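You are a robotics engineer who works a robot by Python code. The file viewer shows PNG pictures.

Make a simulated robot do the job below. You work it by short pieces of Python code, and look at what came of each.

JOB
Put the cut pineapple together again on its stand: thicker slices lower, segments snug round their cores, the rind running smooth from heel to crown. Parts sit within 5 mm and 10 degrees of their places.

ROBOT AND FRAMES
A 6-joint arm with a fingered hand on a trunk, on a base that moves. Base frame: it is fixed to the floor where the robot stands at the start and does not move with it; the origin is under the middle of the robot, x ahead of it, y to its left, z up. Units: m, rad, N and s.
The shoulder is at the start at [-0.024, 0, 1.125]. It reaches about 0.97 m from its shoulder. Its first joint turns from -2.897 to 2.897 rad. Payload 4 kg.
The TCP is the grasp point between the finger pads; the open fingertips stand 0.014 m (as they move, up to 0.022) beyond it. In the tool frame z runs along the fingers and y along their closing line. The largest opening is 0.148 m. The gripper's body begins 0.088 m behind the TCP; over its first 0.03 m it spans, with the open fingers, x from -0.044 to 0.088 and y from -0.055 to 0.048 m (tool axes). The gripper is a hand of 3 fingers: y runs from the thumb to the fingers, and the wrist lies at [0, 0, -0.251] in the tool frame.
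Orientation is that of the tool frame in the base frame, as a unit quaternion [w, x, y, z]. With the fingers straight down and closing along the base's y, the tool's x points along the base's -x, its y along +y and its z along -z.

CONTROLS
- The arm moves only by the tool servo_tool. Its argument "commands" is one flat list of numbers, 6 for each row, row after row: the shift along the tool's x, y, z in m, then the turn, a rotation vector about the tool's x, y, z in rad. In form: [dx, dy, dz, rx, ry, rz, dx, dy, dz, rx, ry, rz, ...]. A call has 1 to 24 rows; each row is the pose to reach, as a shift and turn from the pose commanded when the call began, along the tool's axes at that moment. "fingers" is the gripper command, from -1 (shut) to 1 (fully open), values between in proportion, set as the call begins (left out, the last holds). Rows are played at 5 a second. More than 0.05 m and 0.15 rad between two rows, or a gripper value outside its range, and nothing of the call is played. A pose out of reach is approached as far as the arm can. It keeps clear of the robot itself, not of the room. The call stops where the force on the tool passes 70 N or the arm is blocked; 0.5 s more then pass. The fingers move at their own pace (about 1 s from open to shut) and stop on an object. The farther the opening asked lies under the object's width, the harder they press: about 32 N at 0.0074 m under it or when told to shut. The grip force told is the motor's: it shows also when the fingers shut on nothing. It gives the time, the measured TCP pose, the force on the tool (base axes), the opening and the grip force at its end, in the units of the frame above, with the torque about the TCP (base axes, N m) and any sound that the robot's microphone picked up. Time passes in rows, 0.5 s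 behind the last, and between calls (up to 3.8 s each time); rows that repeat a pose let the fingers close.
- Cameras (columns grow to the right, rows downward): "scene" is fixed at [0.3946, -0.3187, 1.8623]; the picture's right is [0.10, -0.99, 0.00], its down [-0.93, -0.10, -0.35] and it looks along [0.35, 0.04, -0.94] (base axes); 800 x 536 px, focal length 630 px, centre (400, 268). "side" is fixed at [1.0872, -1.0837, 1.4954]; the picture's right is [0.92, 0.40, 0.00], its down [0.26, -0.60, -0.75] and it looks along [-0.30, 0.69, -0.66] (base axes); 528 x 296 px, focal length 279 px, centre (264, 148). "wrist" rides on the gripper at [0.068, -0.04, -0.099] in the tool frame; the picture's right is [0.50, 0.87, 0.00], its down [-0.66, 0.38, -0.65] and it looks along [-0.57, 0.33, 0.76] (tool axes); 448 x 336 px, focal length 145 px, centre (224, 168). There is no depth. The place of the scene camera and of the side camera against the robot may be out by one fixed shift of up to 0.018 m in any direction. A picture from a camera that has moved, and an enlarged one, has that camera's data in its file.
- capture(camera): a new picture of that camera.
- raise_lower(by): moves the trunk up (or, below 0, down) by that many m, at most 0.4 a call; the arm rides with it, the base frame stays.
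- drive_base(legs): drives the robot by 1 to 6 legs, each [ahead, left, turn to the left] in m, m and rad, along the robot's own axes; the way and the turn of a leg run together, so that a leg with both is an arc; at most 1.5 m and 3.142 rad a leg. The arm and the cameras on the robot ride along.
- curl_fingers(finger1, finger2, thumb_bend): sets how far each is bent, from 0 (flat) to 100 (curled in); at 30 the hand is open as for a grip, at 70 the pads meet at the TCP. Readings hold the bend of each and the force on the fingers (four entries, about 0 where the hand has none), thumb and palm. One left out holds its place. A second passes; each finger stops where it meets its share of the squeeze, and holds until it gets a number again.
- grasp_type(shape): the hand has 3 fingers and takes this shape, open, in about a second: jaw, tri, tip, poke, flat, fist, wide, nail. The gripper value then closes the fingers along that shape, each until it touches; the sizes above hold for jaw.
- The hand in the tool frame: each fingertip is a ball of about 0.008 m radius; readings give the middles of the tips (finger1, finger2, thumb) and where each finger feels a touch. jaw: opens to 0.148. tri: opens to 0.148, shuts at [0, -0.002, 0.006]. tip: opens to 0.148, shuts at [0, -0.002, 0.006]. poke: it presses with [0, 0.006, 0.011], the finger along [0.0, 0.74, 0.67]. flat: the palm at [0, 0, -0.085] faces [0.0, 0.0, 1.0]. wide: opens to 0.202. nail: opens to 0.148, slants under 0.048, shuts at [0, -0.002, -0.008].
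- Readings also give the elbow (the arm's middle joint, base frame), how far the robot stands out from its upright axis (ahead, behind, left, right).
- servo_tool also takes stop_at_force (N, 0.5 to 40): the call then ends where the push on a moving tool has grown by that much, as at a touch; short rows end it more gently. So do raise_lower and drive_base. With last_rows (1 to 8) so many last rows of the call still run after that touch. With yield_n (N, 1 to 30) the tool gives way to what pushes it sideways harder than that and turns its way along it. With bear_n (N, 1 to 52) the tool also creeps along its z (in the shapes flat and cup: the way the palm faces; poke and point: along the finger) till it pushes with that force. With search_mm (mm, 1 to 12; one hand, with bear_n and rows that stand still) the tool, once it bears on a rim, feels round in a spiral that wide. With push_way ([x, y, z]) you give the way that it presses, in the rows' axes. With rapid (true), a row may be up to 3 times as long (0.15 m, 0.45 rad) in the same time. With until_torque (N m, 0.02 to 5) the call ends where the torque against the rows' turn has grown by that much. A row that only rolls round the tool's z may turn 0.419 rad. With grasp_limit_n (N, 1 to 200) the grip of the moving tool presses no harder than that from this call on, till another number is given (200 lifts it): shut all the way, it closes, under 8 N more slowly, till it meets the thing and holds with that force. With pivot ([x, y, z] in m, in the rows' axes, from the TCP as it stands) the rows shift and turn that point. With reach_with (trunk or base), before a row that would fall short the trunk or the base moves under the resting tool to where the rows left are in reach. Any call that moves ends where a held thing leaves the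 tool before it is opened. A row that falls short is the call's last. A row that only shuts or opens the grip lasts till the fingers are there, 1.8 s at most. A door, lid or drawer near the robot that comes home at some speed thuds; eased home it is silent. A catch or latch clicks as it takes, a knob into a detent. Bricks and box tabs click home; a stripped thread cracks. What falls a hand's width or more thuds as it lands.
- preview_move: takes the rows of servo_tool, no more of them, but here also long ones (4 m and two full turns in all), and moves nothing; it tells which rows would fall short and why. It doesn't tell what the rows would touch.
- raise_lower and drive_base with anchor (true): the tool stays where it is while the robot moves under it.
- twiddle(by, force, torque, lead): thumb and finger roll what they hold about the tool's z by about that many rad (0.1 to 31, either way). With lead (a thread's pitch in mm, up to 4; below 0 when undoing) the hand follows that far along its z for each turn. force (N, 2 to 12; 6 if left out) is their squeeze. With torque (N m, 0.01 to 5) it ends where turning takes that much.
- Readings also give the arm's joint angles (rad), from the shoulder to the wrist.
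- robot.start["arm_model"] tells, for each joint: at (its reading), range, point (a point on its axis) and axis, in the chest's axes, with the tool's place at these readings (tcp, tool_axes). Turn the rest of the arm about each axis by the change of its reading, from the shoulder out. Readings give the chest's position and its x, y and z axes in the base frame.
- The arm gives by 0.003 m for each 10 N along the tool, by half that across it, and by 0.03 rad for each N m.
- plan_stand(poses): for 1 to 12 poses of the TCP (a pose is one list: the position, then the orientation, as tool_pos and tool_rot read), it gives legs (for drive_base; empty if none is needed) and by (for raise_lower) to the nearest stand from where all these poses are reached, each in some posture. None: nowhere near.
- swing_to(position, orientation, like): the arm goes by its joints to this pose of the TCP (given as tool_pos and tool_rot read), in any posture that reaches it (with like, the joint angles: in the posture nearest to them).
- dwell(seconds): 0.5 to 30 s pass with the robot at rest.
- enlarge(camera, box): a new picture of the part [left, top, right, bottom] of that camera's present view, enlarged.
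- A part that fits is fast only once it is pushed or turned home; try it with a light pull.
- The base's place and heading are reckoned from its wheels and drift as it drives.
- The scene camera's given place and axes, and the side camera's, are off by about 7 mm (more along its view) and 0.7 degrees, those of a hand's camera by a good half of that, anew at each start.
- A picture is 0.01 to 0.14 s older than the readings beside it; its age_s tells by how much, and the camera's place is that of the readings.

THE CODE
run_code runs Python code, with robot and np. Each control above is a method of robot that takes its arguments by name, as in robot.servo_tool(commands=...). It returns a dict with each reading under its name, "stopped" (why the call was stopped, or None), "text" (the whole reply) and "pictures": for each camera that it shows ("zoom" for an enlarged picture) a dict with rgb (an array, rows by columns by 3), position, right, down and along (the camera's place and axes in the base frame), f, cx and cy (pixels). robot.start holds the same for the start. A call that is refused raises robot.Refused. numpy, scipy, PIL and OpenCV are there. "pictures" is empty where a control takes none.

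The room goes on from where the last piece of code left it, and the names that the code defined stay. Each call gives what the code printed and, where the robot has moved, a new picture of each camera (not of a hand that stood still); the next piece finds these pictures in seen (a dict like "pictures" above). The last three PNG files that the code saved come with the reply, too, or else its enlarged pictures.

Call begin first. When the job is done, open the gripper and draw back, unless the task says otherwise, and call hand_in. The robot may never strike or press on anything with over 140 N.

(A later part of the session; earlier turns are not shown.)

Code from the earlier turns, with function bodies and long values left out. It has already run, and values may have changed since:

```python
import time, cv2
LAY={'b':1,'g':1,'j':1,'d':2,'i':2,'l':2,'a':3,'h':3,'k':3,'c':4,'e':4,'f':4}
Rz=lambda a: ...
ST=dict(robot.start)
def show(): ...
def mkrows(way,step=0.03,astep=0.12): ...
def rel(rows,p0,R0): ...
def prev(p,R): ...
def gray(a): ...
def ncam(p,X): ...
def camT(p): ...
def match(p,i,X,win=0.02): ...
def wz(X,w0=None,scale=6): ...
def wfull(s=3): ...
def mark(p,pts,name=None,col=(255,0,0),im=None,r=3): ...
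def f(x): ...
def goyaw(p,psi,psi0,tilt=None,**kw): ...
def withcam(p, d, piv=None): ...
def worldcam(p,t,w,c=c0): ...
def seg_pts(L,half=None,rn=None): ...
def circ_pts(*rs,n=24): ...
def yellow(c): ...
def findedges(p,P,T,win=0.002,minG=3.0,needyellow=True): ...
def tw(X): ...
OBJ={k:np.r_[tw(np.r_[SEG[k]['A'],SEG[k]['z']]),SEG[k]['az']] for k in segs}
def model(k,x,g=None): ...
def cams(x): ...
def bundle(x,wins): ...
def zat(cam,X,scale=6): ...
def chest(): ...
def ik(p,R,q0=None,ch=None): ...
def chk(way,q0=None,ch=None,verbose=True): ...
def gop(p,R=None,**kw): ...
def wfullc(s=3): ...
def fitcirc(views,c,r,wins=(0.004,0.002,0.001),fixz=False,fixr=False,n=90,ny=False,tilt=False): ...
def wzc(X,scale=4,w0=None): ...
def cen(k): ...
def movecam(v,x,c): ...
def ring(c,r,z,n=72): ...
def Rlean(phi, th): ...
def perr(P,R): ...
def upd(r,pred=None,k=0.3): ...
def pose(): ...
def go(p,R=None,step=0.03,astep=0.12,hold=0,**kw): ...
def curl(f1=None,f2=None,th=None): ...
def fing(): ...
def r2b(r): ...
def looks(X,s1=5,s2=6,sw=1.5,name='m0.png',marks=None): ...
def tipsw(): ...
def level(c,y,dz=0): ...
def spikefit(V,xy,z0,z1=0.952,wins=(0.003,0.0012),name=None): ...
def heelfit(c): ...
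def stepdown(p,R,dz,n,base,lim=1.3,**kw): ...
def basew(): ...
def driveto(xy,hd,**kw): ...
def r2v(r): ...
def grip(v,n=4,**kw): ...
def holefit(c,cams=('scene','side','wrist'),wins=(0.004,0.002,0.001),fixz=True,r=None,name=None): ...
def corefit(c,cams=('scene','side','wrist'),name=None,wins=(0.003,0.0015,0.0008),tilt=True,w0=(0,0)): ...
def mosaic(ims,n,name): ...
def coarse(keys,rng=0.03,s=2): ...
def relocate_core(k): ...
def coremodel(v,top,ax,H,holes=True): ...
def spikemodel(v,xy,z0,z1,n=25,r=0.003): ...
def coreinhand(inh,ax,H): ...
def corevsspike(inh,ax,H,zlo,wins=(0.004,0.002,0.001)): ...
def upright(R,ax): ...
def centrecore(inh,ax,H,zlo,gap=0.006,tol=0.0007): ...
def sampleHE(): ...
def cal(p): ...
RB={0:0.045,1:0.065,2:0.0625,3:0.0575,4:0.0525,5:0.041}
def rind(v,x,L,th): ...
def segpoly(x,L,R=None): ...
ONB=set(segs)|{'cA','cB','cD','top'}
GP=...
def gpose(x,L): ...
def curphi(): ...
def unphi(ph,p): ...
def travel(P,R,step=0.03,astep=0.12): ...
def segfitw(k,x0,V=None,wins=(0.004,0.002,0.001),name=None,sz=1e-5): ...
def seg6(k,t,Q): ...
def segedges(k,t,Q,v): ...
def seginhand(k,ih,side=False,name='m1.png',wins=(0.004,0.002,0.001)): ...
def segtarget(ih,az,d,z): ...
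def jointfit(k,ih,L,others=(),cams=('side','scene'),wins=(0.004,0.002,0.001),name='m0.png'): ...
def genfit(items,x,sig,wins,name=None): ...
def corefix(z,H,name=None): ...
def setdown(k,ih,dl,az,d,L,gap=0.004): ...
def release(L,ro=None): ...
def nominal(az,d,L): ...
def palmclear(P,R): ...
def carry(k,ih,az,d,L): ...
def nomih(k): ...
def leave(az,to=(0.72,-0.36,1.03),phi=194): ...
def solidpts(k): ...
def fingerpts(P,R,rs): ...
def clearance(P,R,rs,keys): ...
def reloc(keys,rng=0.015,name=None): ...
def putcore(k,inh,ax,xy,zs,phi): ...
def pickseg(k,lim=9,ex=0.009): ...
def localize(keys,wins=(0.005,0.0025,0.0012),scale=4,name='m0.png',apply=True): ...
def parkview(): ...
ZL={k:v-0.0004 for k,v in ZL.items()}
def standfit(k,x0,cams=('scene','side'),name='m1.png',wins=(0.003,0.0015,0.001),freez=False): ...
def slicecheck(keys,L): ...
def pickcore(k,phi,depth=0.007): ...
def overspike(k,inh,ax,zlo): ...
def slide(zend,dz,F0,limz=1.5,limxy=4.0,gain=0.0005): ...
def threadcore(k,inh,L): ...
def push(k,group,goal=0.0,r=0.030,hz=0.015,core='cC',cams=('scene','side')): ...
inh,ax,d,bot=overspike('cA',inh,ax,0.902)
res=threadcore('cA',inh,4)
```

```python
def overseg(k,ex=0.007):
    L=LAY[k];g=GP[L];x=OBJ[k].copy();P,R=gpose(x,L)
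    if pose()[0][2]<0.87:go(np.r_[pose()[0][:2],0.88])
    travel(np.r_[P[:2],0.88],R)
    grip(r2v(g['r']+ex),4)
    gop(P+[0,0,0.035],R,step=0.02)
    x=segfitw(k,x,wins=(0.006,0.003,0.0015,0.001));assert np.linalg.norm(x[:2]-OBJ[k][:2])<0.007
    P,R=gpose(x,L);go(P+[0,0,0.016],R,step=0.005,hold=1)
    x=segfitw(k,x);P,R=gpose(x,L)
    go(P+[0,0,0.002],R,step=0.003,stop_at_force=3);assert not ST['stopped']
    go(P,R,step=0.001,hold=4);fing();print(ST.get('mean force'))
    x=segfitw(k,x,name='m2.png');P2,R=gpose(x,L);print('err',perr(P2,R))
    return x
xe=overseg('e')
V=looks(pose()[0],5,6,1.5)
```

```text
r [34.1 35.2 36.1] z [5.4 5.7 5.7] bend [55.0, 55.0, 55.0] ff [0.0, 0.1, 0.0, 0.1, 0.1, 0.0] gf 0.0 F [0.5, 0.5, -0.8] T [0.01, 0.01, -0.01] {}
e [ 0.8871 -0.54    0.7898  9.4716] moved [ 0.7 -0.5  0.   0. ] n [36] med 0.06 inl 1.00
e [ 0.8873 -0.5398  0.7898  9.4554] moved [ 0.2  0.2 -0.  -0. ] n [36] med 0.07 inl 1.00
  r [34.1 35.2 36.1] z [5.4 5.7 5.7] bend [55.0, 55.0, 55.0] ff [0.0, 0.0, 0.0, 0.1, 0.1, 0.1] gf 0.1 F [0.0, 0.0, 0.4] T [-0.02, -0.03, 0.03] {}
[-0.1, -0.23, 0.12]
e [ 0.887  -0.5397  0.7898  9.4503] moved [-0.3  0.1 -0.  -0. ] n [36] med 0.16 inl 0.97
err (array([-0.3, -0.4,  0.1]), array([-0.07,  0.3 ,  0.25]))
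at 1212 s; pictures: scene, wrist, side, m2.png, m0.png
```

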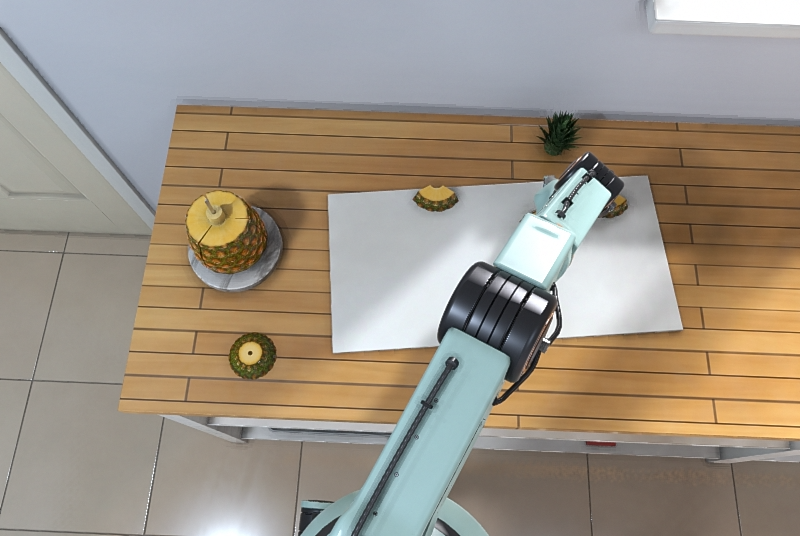

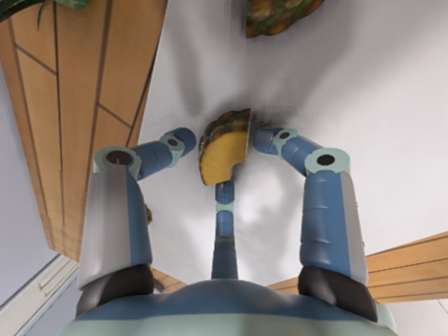

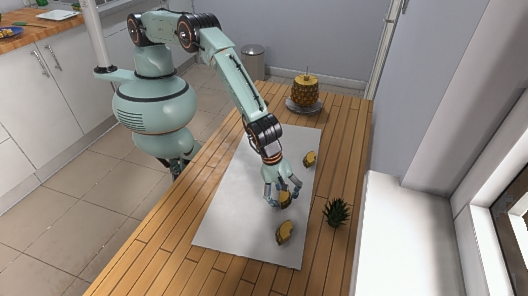

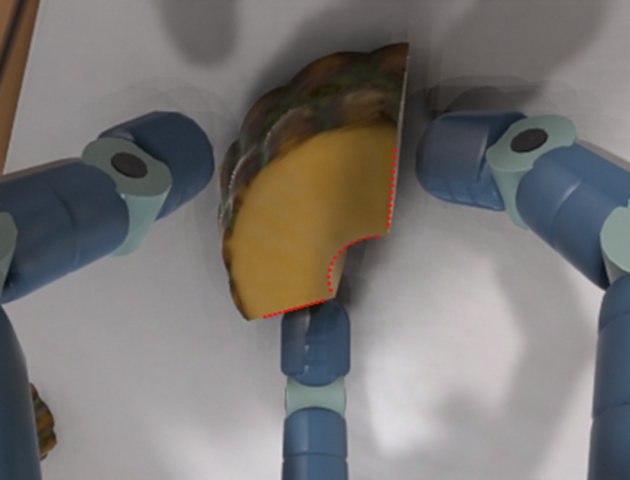

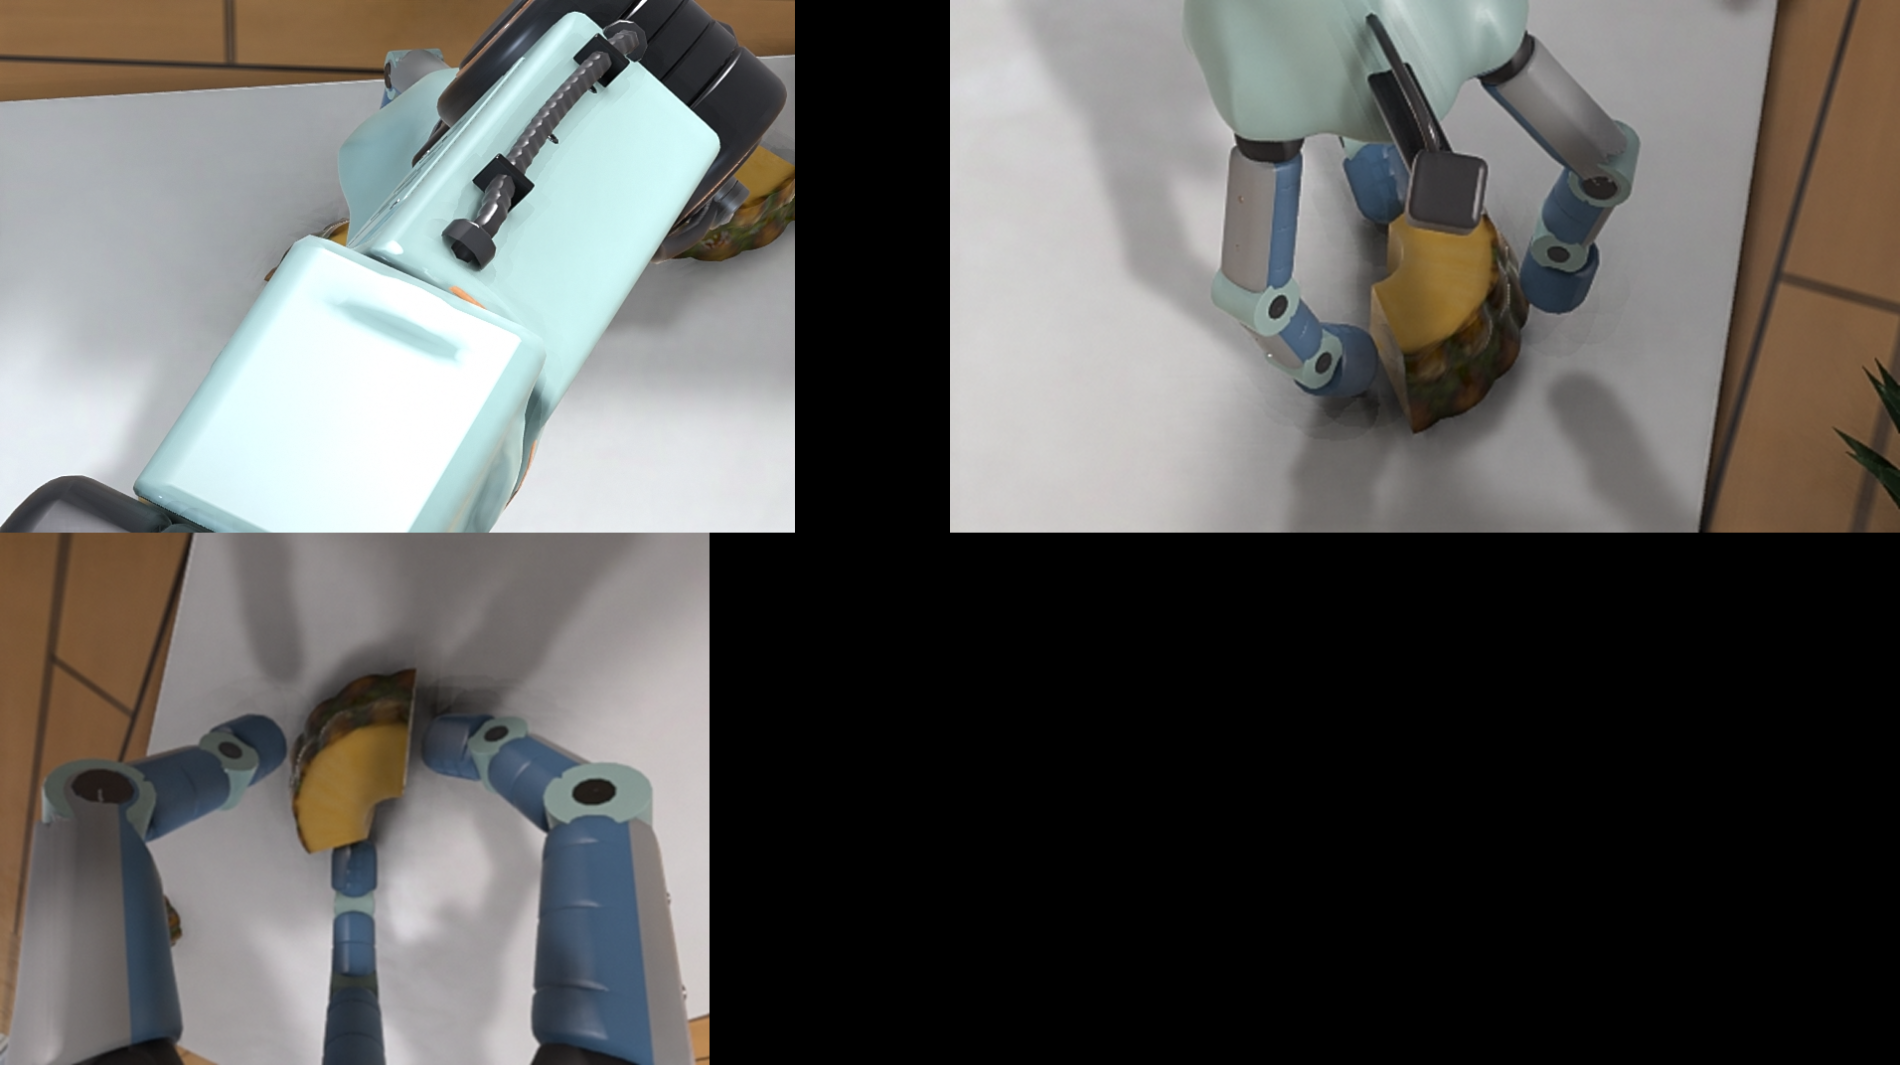

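```python
def closeseg(k,x,lim=7):
    g=GP[LAY[k]]
    grip(r2v(g['r']-0.008),9,grasp_limit_n=lim);print(ST.get('mean force'))
    p,R=pose();ih=(R.T@(x[:3]-p),R.T@Rz(x[3]))
    go(p+[0,0,0.006],R,step=0.0015,hold=6);fing();print(ST['mean force'])
    seginhand(k,ih);return ih
ih=closeseg('e',xe)
r=upd(robot.dwell(seconds=3),k=0);print(r['mean force']);fing();_=seginhand('e',ih,name='m2.png')
V=looks(pose()[0],5,6,1.5)
```

```text
r [25.7 26.5 27.5] z [5.4 5.2 4.2] bend [61.0, 60.0, 59.0] ff [3.8, 4.3, 0.0, 0.1, 5.5, 0.0] gf 7.4 F [0.6, 0.1, -0.9] T [0.0, -0.02, 0.0] {'touch': [[0.0193, 0.0084, 0.0063], [-0.0206, 0.0083, 0.0056], [-0.0005, -0.0223, 0.0058]]}
[-0.04, -0.08, 0.0]
  r [26.1 25.9 27.5] z [5.2 5.7 4.2] bend [61.0, 61.0, 59.0] ff [3.7, 4.4, 0.0, 0.0, 6.1, 0.0] gf 7.3 F [0.5, 0.1, 0.2] T [0.01, 0.02, 0.04] {'touch': [[0.0201, 0.0072, 0.0061], [-0.0203, 0.007, 0.0061], [-0.0004, -0.0232, 0.0065]]}
[-0.29, -0.16, -0.22]
inhand shift mm [ 1.1  2.7 -3.3] rot deg [1.3 0.8 0.8] normal [ 0.0149 -0.0233  0.9996] n [54] med 0.29 inl 0.85
[0.05, -0.12, -0.42]
  r [26.1 26.3 27.5] z [5.2 4.7 4.2] bend [61.0, 60.0, 58.0] ff [3.5, 4.2, 0.0, 0.1, 6.6, 0.0] gf 7.1 F [0.6, 0.2, -0.5] T [0.0, 0.02, 0.01] {'touch': [[0.0202, 0.0072, 0.0057], [-0.0211, 0.0073, 0.0052], [-0.0009, -0.0226, 0.0064]]}
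inhand shift mm [ 0.6  2.3 -3.6] rot deg [ 1.5  4.1 -0.4] normal [ 0.0707 -0.0256  0.9972] n [52] med 0.44 inl 0.85
at 1220 s; pictures: scene, wrist, side, m1.png, m2.png, m0.png
```

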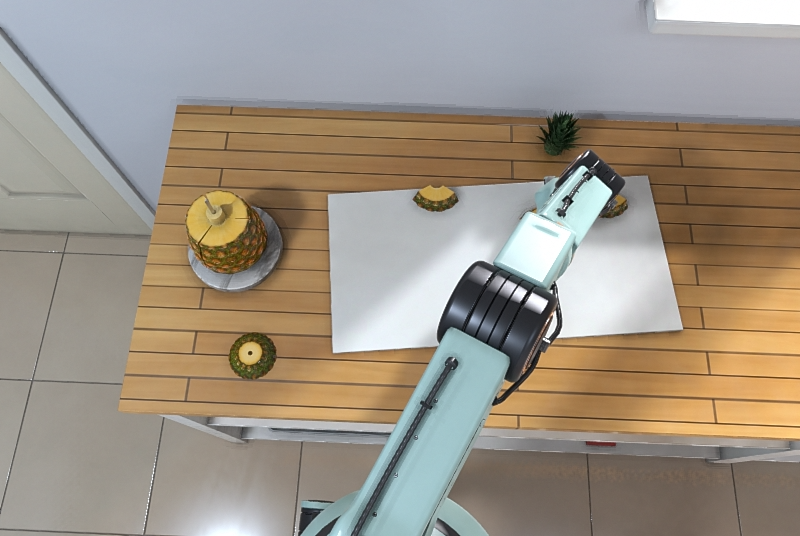

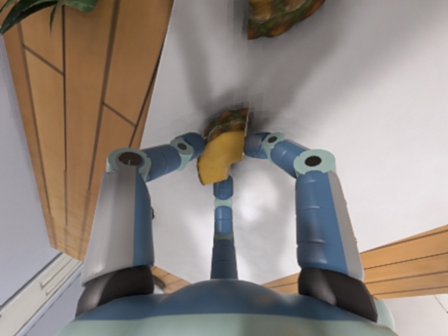

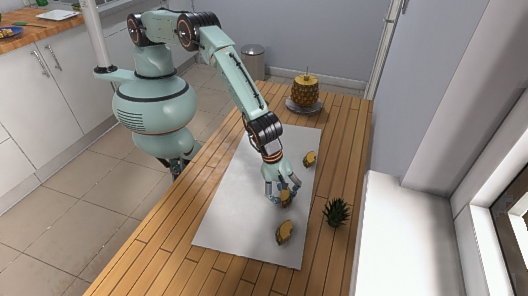

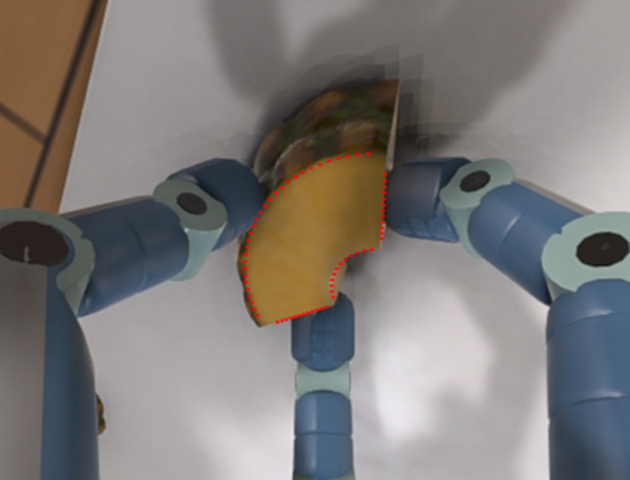

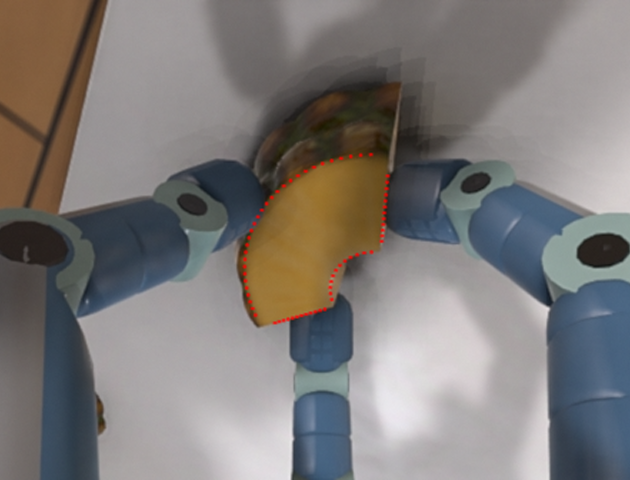

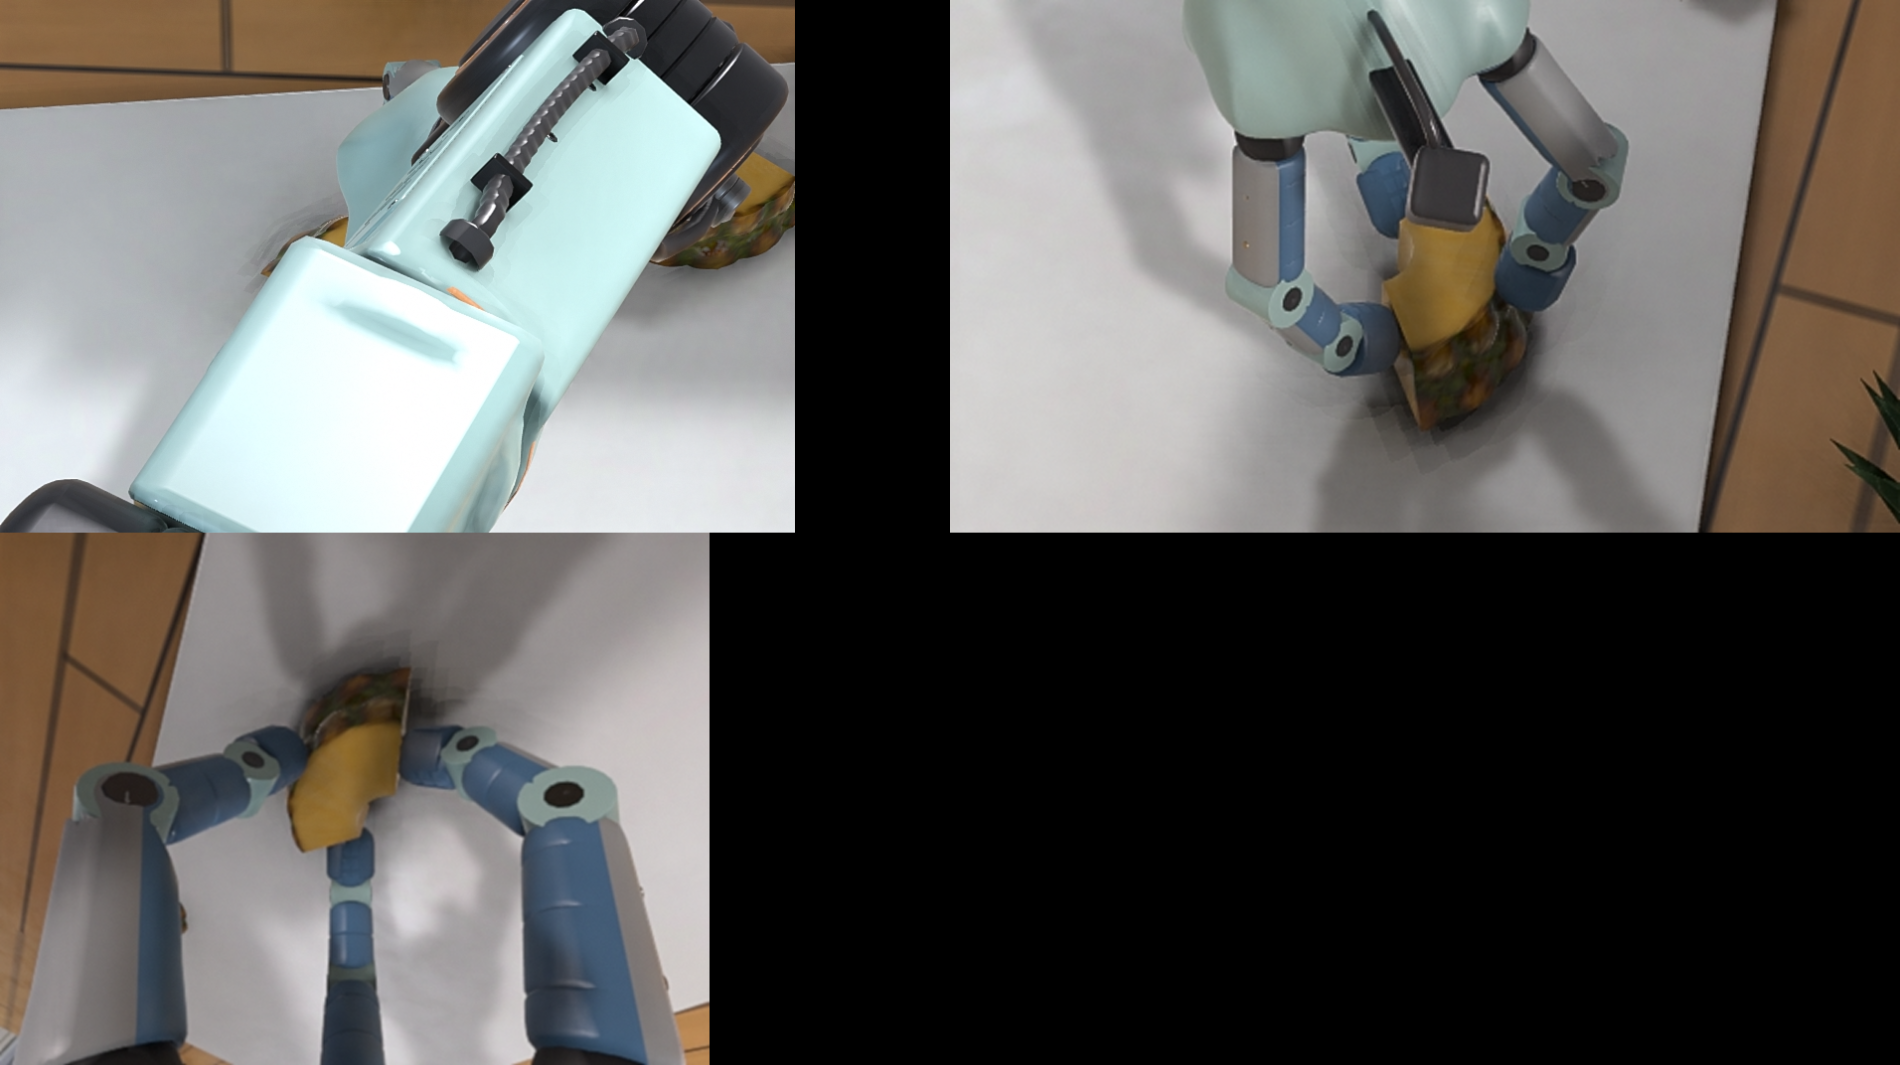

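```python
def creep(n=4,dt=5,X=None,s=3.5,name='m0.png'):
    ims=[];p,R=pose();X=p if X is None else X
    for i in range(n+1):
        if i:r=upd(robot.dwell(seconds=dt),k=0);print(r['mean force'],end='');fing()
        ims.append(wzc(X,s)['rgb'])
    g=[cv2.cvtColor(i,cv2.COLOR_RGB2GRAY) for i in ims]
    out=[ims[0],ims[-1]]+[np.dstack([g[0],g[i],g[i]]) for i in range(1,n+1)]
    mosaic(out,3,name)
go(pose()[0]+[0,0,0.004],step=0.002)
creep()
```

```text
[-0.06, 0.02, -0.57]  r [26.1 26.3 27.5] z [5.2 4.7 4.2] bend [61.0, 60.0, 58.0] ff [3.5, 4.0, 0.1, 0.1, 6.5, 0.0] gf 6.8 F [-0.1, 0.5, -1.2] T [0.03, 0.01, -0.01] {'touch': [[0.0194, 0.0069, 0.0056], [-0.0207, 0.0072, 0.0059], [-0.0008, -0.022, 0.006]]}
[-0.02, -0.13, -0.33]  r [26.1 26.2 26.8] z [5.2 6.1 5.1] bend [60.0, 60.0, 59.0] ff [3.5, 3.8, 0.0, 0.0, 6.3, 0.0] gf 6.7 F [-0.4, -0.6, -0.3] T [0.01, 0.0, -0.01] {'touch': [[0.0202, 0.0078, 0.0062], [-0.0202, 0.0075, 0.0075], [-0.0007, -0.0219, 0.0063]]}
[0.03, 0.13, -0.24]  r [26.1 26.4 28. ] z [5.2 4.7 4.5] bend [61.0, 60.0, 58.0] ff [3.4, 4.3, 0.0, 0.1, 6.7, 0.0] gf 7.6 F [-0.3, 1.2, -0.1] T [-0.02, 0.0, 0.01] {'touch': [[0.0205, 0.0067, 0.0061], [-0.0208, 0.0061, 0.0061], [-0.0008, -0.0221, 0.0057]]}
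[-0.01, 0.06, -0.36]  r [26.1 26.  27.4] z [5.1 4.6 5.6] bend [61.0, 60.0, 59.0] ff [3.7, 3.8, 0.1, 0.1, 6.7, 0.1] gf 6.7 F [0.4, -0.2, 0.2] T [-0.02, 0.0, 0.01] {'touch': [[0.0203, 0.0062, 0.0056], [-0.0201, 0.0072, 0.0064], [-0.0011, -0.023, 0.0073]]}
at 1241 s; pictures: scene, wrist, side, m0.png
```

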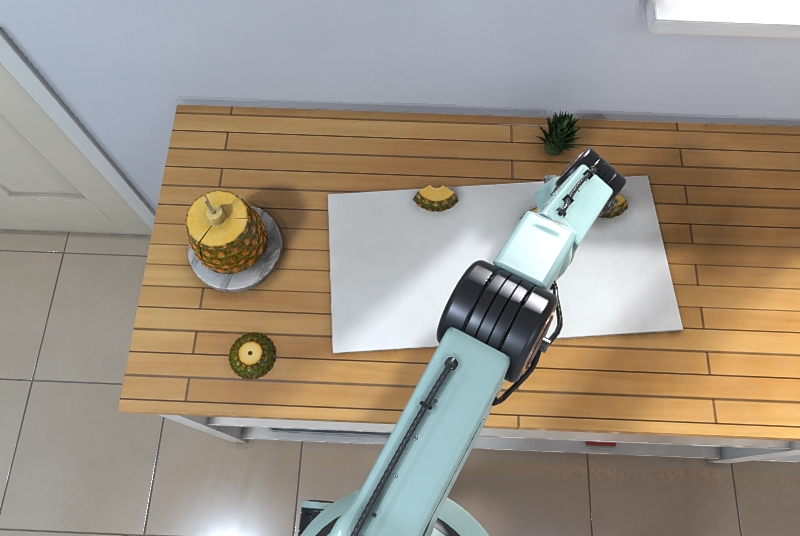

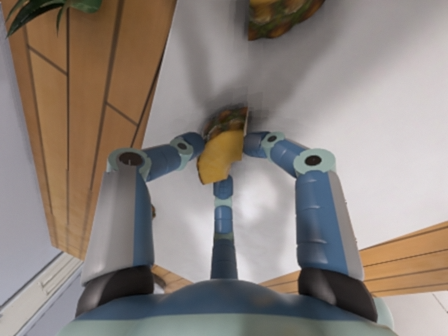

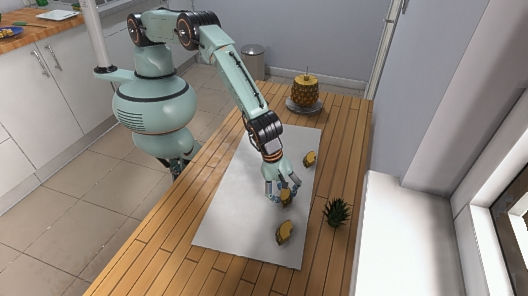

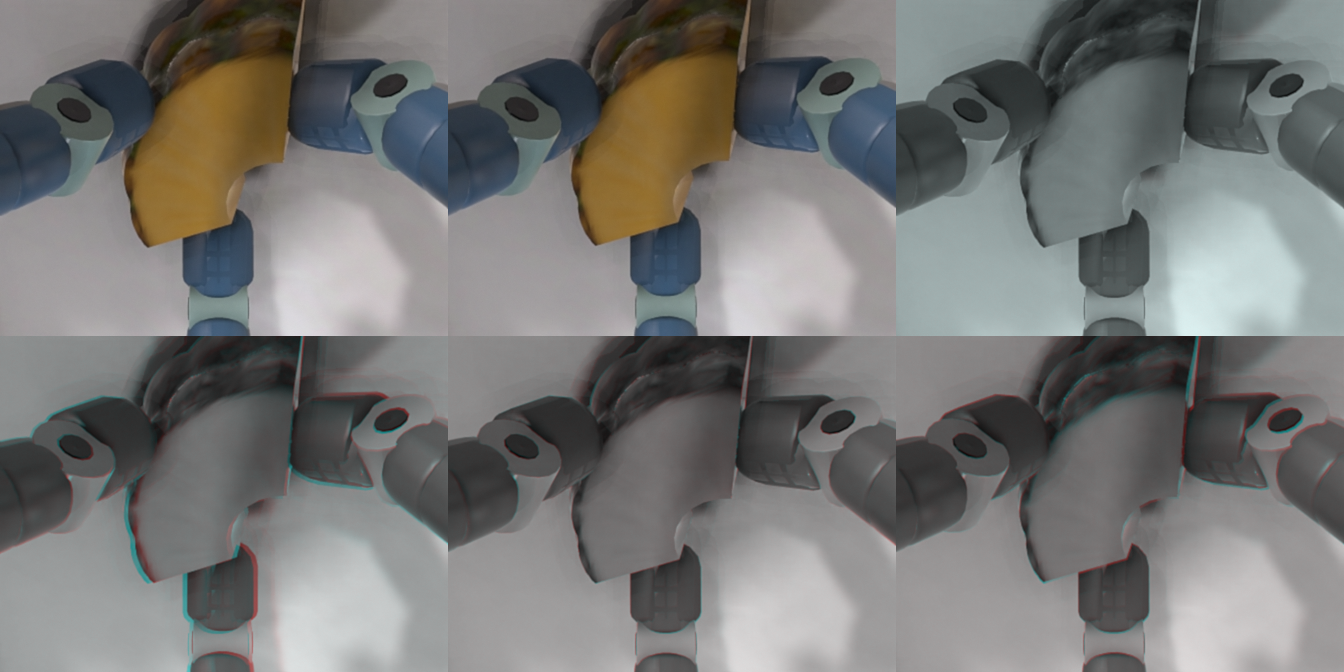

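```python
ONB.discard('e')
ih,dl=carry('e',ih,96.5,0.0175,4)
```

```text
spike [0.7966 0.0274 0.003 ] [50, 50] med 0.13
  r [25.9 26.3 27.1] z [5.4 4.7 4.8] bend [61.0, 60.0, 59.0] ff [3.4, 3.6, 0.0, 0.0, 5.4, 0.0] gf 6.6 F [-0.2, -0.4, 0.1] T [0.0, 0.0, -0.02] {'touch': [[0.0199, 0.0069, 0.0069], [-0.0198, 0.0084, 0.006], [-0.0013, -0.0212, 0.0076]]}
shift [-0.4  2.1 -0.6] [-1.9 -1.8  1.4] delta [-0.2 -1.2 -0.8 -0.2] n [44, 40, 9, 38, 24] med 0.28 inl 0.92
  az 98.1 out 27.0 lat 0.5 gap 10.8 normal [-0.0276  0.0307  0.9991] hand z [-0.0321  0.2367 -0.971 ]
palm clearance mm 30.6
at 1256 s; pictures: scene, wrist, side, m0.png
```

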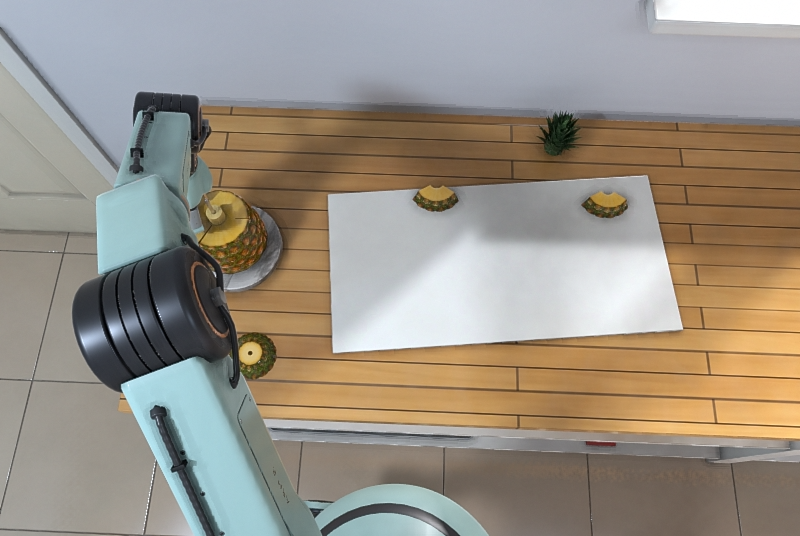

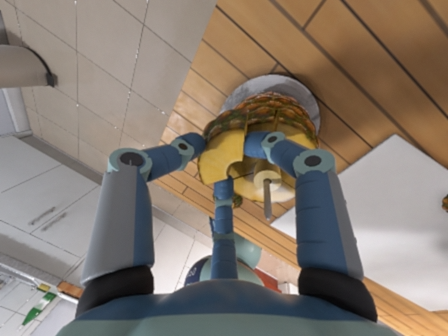

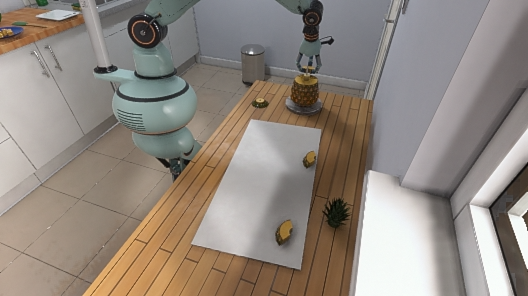

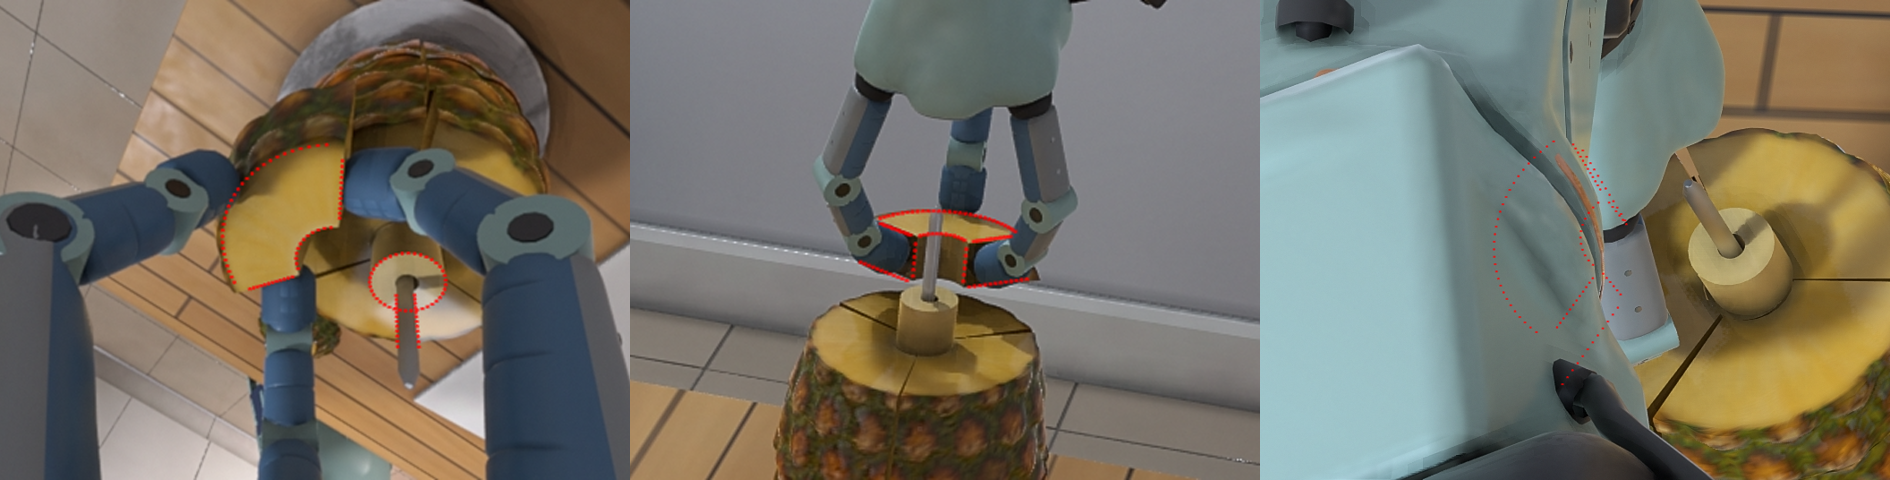

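```python
sv=OBJ['e'].copy();OBJ['e']=nominal(96.5,0.0175,4)
for dd in(0.0175,0.019):
    P,R=segtarget(ih,336.5,dd,ZL[4]);print(dd,clearance(P,R,[0.0305]*3,['e']),[round((f[0,2]-ZL[3])*1000,1) for f in fingerpts(P,R,[0.0305]*3)])
OBJ['e']=sv
ih,dl=setdown('e',ih,dl,96.5,0.018,4)
```

```text
0.0175 [(49.2, 'e'), (-2.4, 'e'), (64.9, 'e')] [np.float64(10.5), np.float64(12.0), np.float64(24.5)]
0.019 [(49.8, 'e'), (-1.5, 'e'), (66.2, 'e')] [np.float64(10.5), np.float64(12.0), np.float64(24.5)]
shift [-0.3  0.  -0.1] [ 1.1  1.7 -0.7] delta [ 0.  -1.1 -0.3 -0.3] n [54, 42, 0, 37, 24] med 0.29 inl 0.92
  az 95.4 out 18.1 lat 0.9 gap 4.1 normal [ 0.0313 -0.0129  0.9994] hand z [-0.0504  0.2618 -0.9638]
shift [-0.3 -0.4 -1.1] [-2.   0.4 -0.3] delta [ 0.8 -0.5  0.1 -0.2] n [44, 45, 6, 38, 24] med 0.26 inl 0.90
  az 96.5 out 18.2 lat -0.2 gap 3.8 normal [0.0051 0.0325 0.9995] hand z [-0.0238  0.2511 -0.9677]
shift [0.8 0.4 1.6] [ 1.1 -1.2  0.5] delta [ 0.8 -0.6 -1.  -0.4] n [43, 46, 4, 38, 24] med 0.33 inl 0.88
  az 97.0 out 17.9 lat -0.9 gap 4.7 normal [-0.0209 -0.0148  0.9997] hand z [-0.0197  0.2786 -0.9602]
F0 [-0.01  0.06 -0.53] ff [3.4, 3.7, 0.0, 0.0, 5.3, 0.1]
1 [-0.   0.   0.1]; 2 [-0.1 -0.3  0. ]; 3 [ 0.1 -0.2  0.1]; 4 [-0.1  0.1  1.6];
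at 1266 s; pictures: scene, wrist, side, m0.png
```

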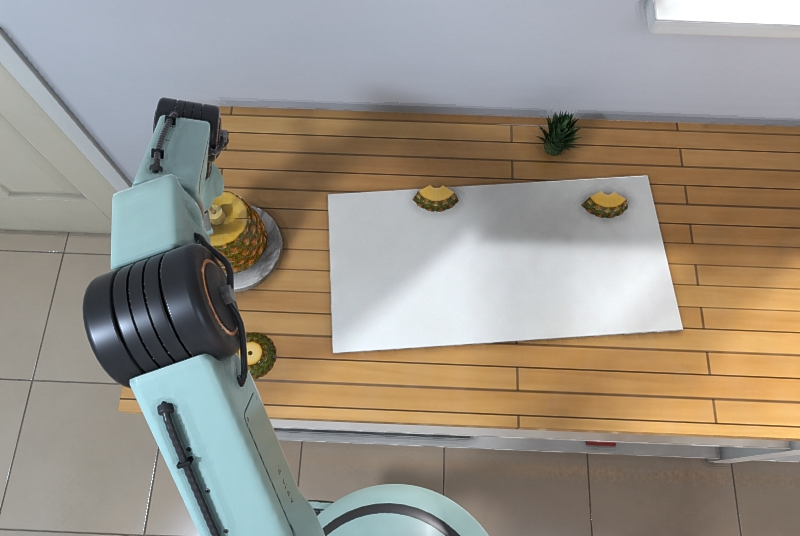

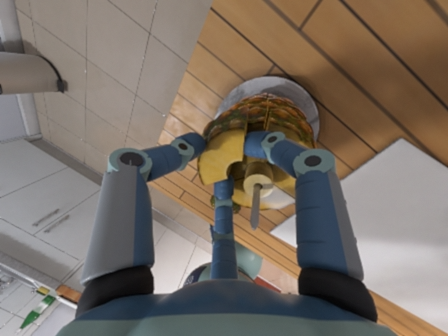

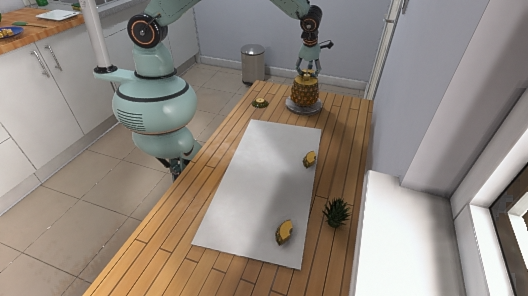

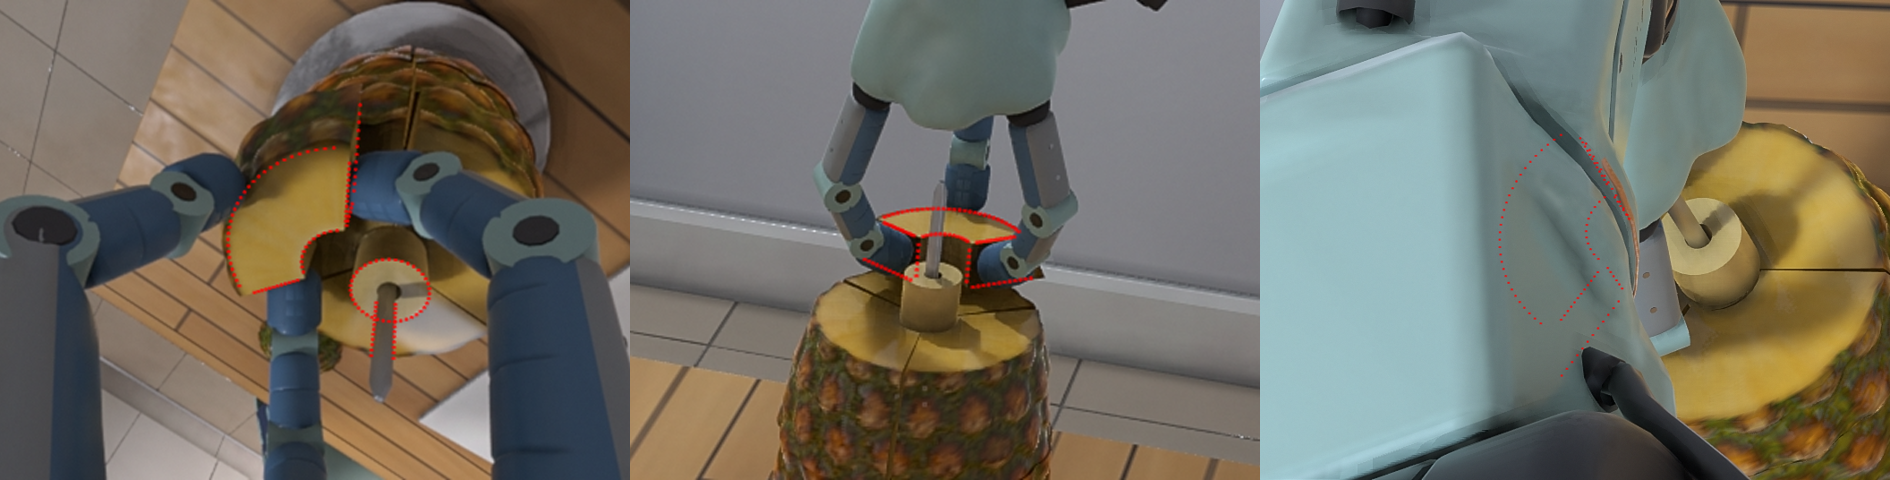

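```python
def release4(rf=0.0283,rt=0.034):
    curl(r2b(rf),r2b(rf),r2b(rt));r=upd(robot.dwell(seconds=1.0),k=0);fing()
    p,R=pose();go(p+[0,0,0.006],R,step=0.0015,stop_at_force=2.5);fing();assert not ST['stopped']
    go(p+[0,0,0.024],R,step=0.003,stop_at_force=2.5);fing();assert not ST['stopped']
release4();leave(97)
x=standfit('e',nominal(96.5,0.018,4),name='m0.png')
```

```text
r [28.5 28.6 36.2] z [5.9 6.1 6.1] bend [59.0, 59.0, 55.0] ff [0.1, 0.1, 0.1, 0.0, 0.1, 0.0] gf 0.3 F [0.1, -0.9, 0.0] T [-0.01, 0.01, 0.02] {}
  r [28.5 28.6 36.2] z [5.9 6.1 6.1] bend [59.0, 59.0, 55.0] ff [0.0, 0.1, 0.0, 0.0, 0.0, 0.0] gf 0.0 F [0.6, 1.1, 0.0] T [0.0, 0.0, 0.01] {}
  r [28.5 28.6 36.2] z [5.9 6.1 6.1] bend [59.0, 59.0, 55.0] ff [0.2, 0.0, 0.0, 0.0, 0.0, 0.1] gf 0.0 F [-0.5, 0.2, 0.2] T [0.01, 0.01, -0.01] {}
  r [28.5 28.6 36.2] z [5.9 6.1 6.1] bend [59.0, 59.0, 55.0] ff [0.0, 0.0, 0.1, 0.1, 0.0, 0.0] gf 0.1 F [-0.2, -0.6, 0.3] T [-0.05, -0.01, 0.01] {}
e az 96.8 out 17.9 lat -1.0 dz -0.0 n [36, 36] med 0.16 inl 0.99
at 1277 s; pictures: scene, wrist, side, m0.png
```

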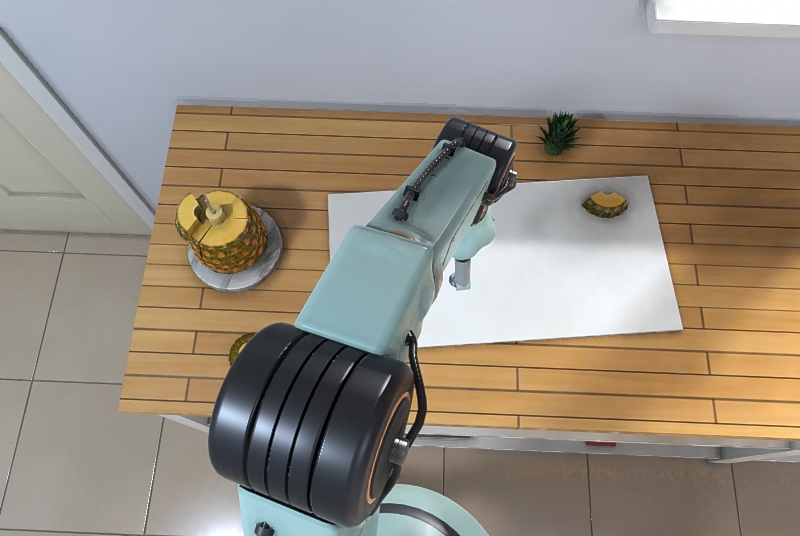

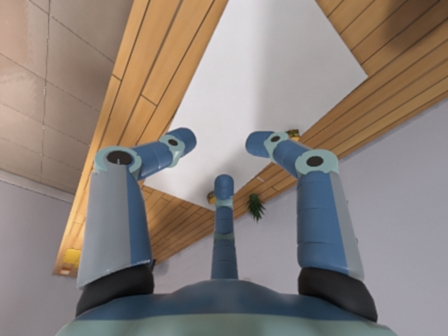

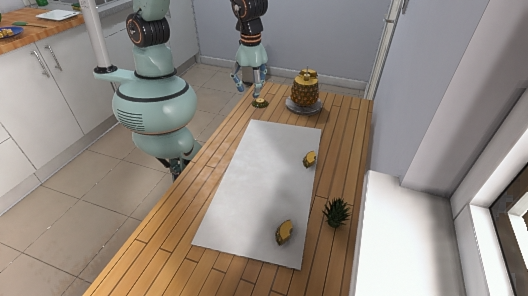

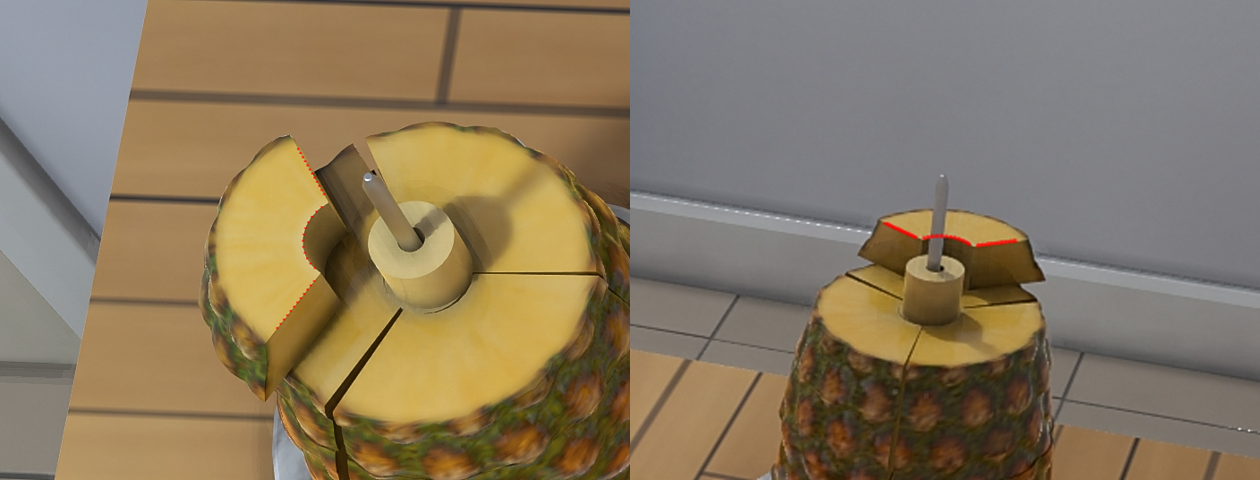

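```python
def cagepose(x,lean=0):
    R,u=Rlean(x[3],lean);return np.r_[x[:2],x[2]-0.022+0.0135]+0.0235*u-0.006*R[:,2],R
def cage(k,lean=0):
    x=OBJ[k].copy();P,R=cagepose(x,lean)
    travel(np.r_[P[:2],0.88],R);grip(r2v(0.0375),4)
    gop(P+[0,0,0.035],R,step=0.02)
    x=segfitw(k,x,wins=(0.006,0.003,0.0015,0.001),name='m2.png');assert np.linalg.norm(x[:2]-OBJ[k][:2])<0.008
    P,R=cagepose(x,lean);print(clearance(P+np.r_[OBJ[k][:2]-x[:2],0],R,[0.0375]*3,[k]))
    assert chk([(P,R)])
    go(P+[0,0,0.018],R,step=0.005);go(P,R,step=0.003,stop_at_force=3);assert not ST['stopped'];fing()
    return segfitw(k,x,name='m1.png')
xc=cage('c')
```

```text
r [36.5 37.9 36.6] z [6.5 6.4 6.5] bend [54.0, 54.0, 54.0] ff [0.0, 0.0, 0.0, 0.1, 0.0, 0.1] gf 0.0 F [0.2, 0.0, 0.0] T [-0.02, 0.0, 0.0] {}
c [   0.9615   -0.328     0.7893 -175.527 ] moved [-0.3  1.1  0.   0.1] n [36] med 0.07 inl 1.00
[(4.1, 'c'), (4.3, 'c'), (5.5, 'c')]
chk True err 0.0000 marg 0.62 q [ 1.7384  1.4027  0.      0.6597  0.1476  1.1059 -0.2257]
  r [36.5 37.9 36.6] z [6.5 6.4 6.5] bend [54.0, 54.0, 54.0] ff [0.0, 0.0, 0.0, 0.0, 0.0, 0.0] gf 0.1 F [-0.5, -0.5, 0.3] T [-0.01, -0.01, -0.01] {}
c [   0.9617   -0.3292    0.7893 -175.6575] moved [ 0.2 -1.2 -0.  -0.1] n [25] med 0.08 inl 0.96
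at 1285 s; pictures: scene, wrist, side, m2.png, m1.png
```

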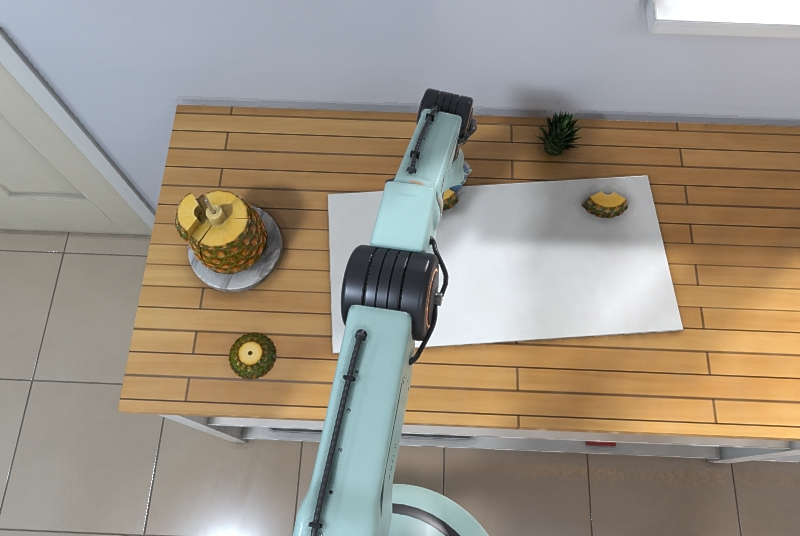

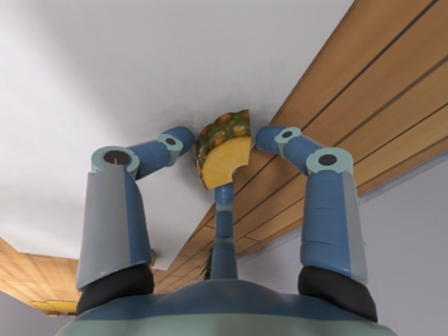

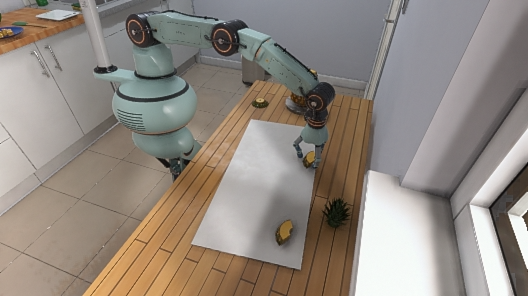

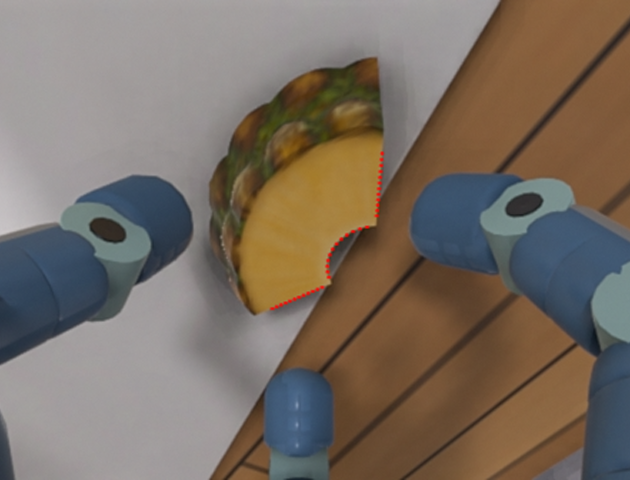

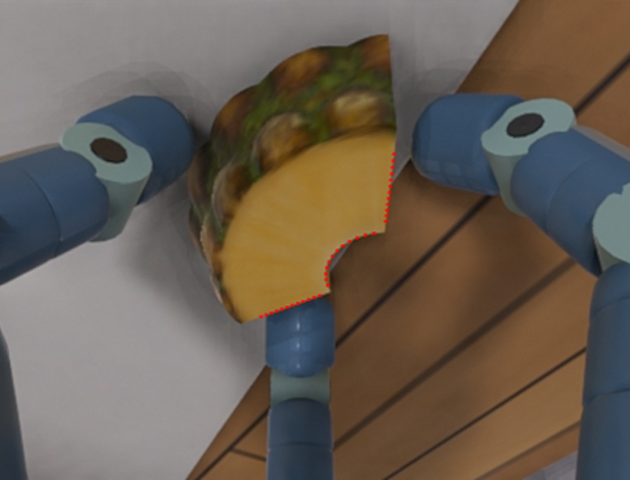

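```python
p,R=pose();u=Rz(xc[3])[:,0]
r=go(p+0.02*u,R,step=0.003,stop_at_force=4);fing();assert not r['stopped']
r=go(p+0.14*u,R,step=0.006,stop_at_force=4);fing();assert not r['stopped']
go(p+0.136*u,R,step=0.002)
x=xc.copy();x[:2]+=0.135*u[:2]
x=segfitw('c',x,wins=(0.005,0.003,0.0015,0.001),name='m1.png');OBJ['c']=x
go(pose()[0]+[0,0,0.05],R,step=0.008)
```

```text
r [36.5 37.9 36.6] z [6.5 6.4 6.5] bend [54.0, 54.0, 54.0] ff [0.1, 0.1, 0.0, 0.0, 0.0, 0.1] gf 0.1 F [-0.8, 0.6, -0.3] T [0.0, 0.0, 0.01] {}
  r [37.3 37.9 36.6] z [5.6 6.4 6.5] bend [54.0, 54.0, 54.0] ff [0.1, 0.1, 0.0, 0.0, 0.2, 0.0] gf 0.0 F [0.3, -1.1, 0.2] T [0.01, 0.01, 0.0] {}
c [   0.8287   -0.3388    0.7893 -175.9859] moved [ 1.6  0.7 -0.  -0.3] n [25] med 0.18 inl 1.00
at 1294 s; pictures: scene, wrist, side, m1.png
```

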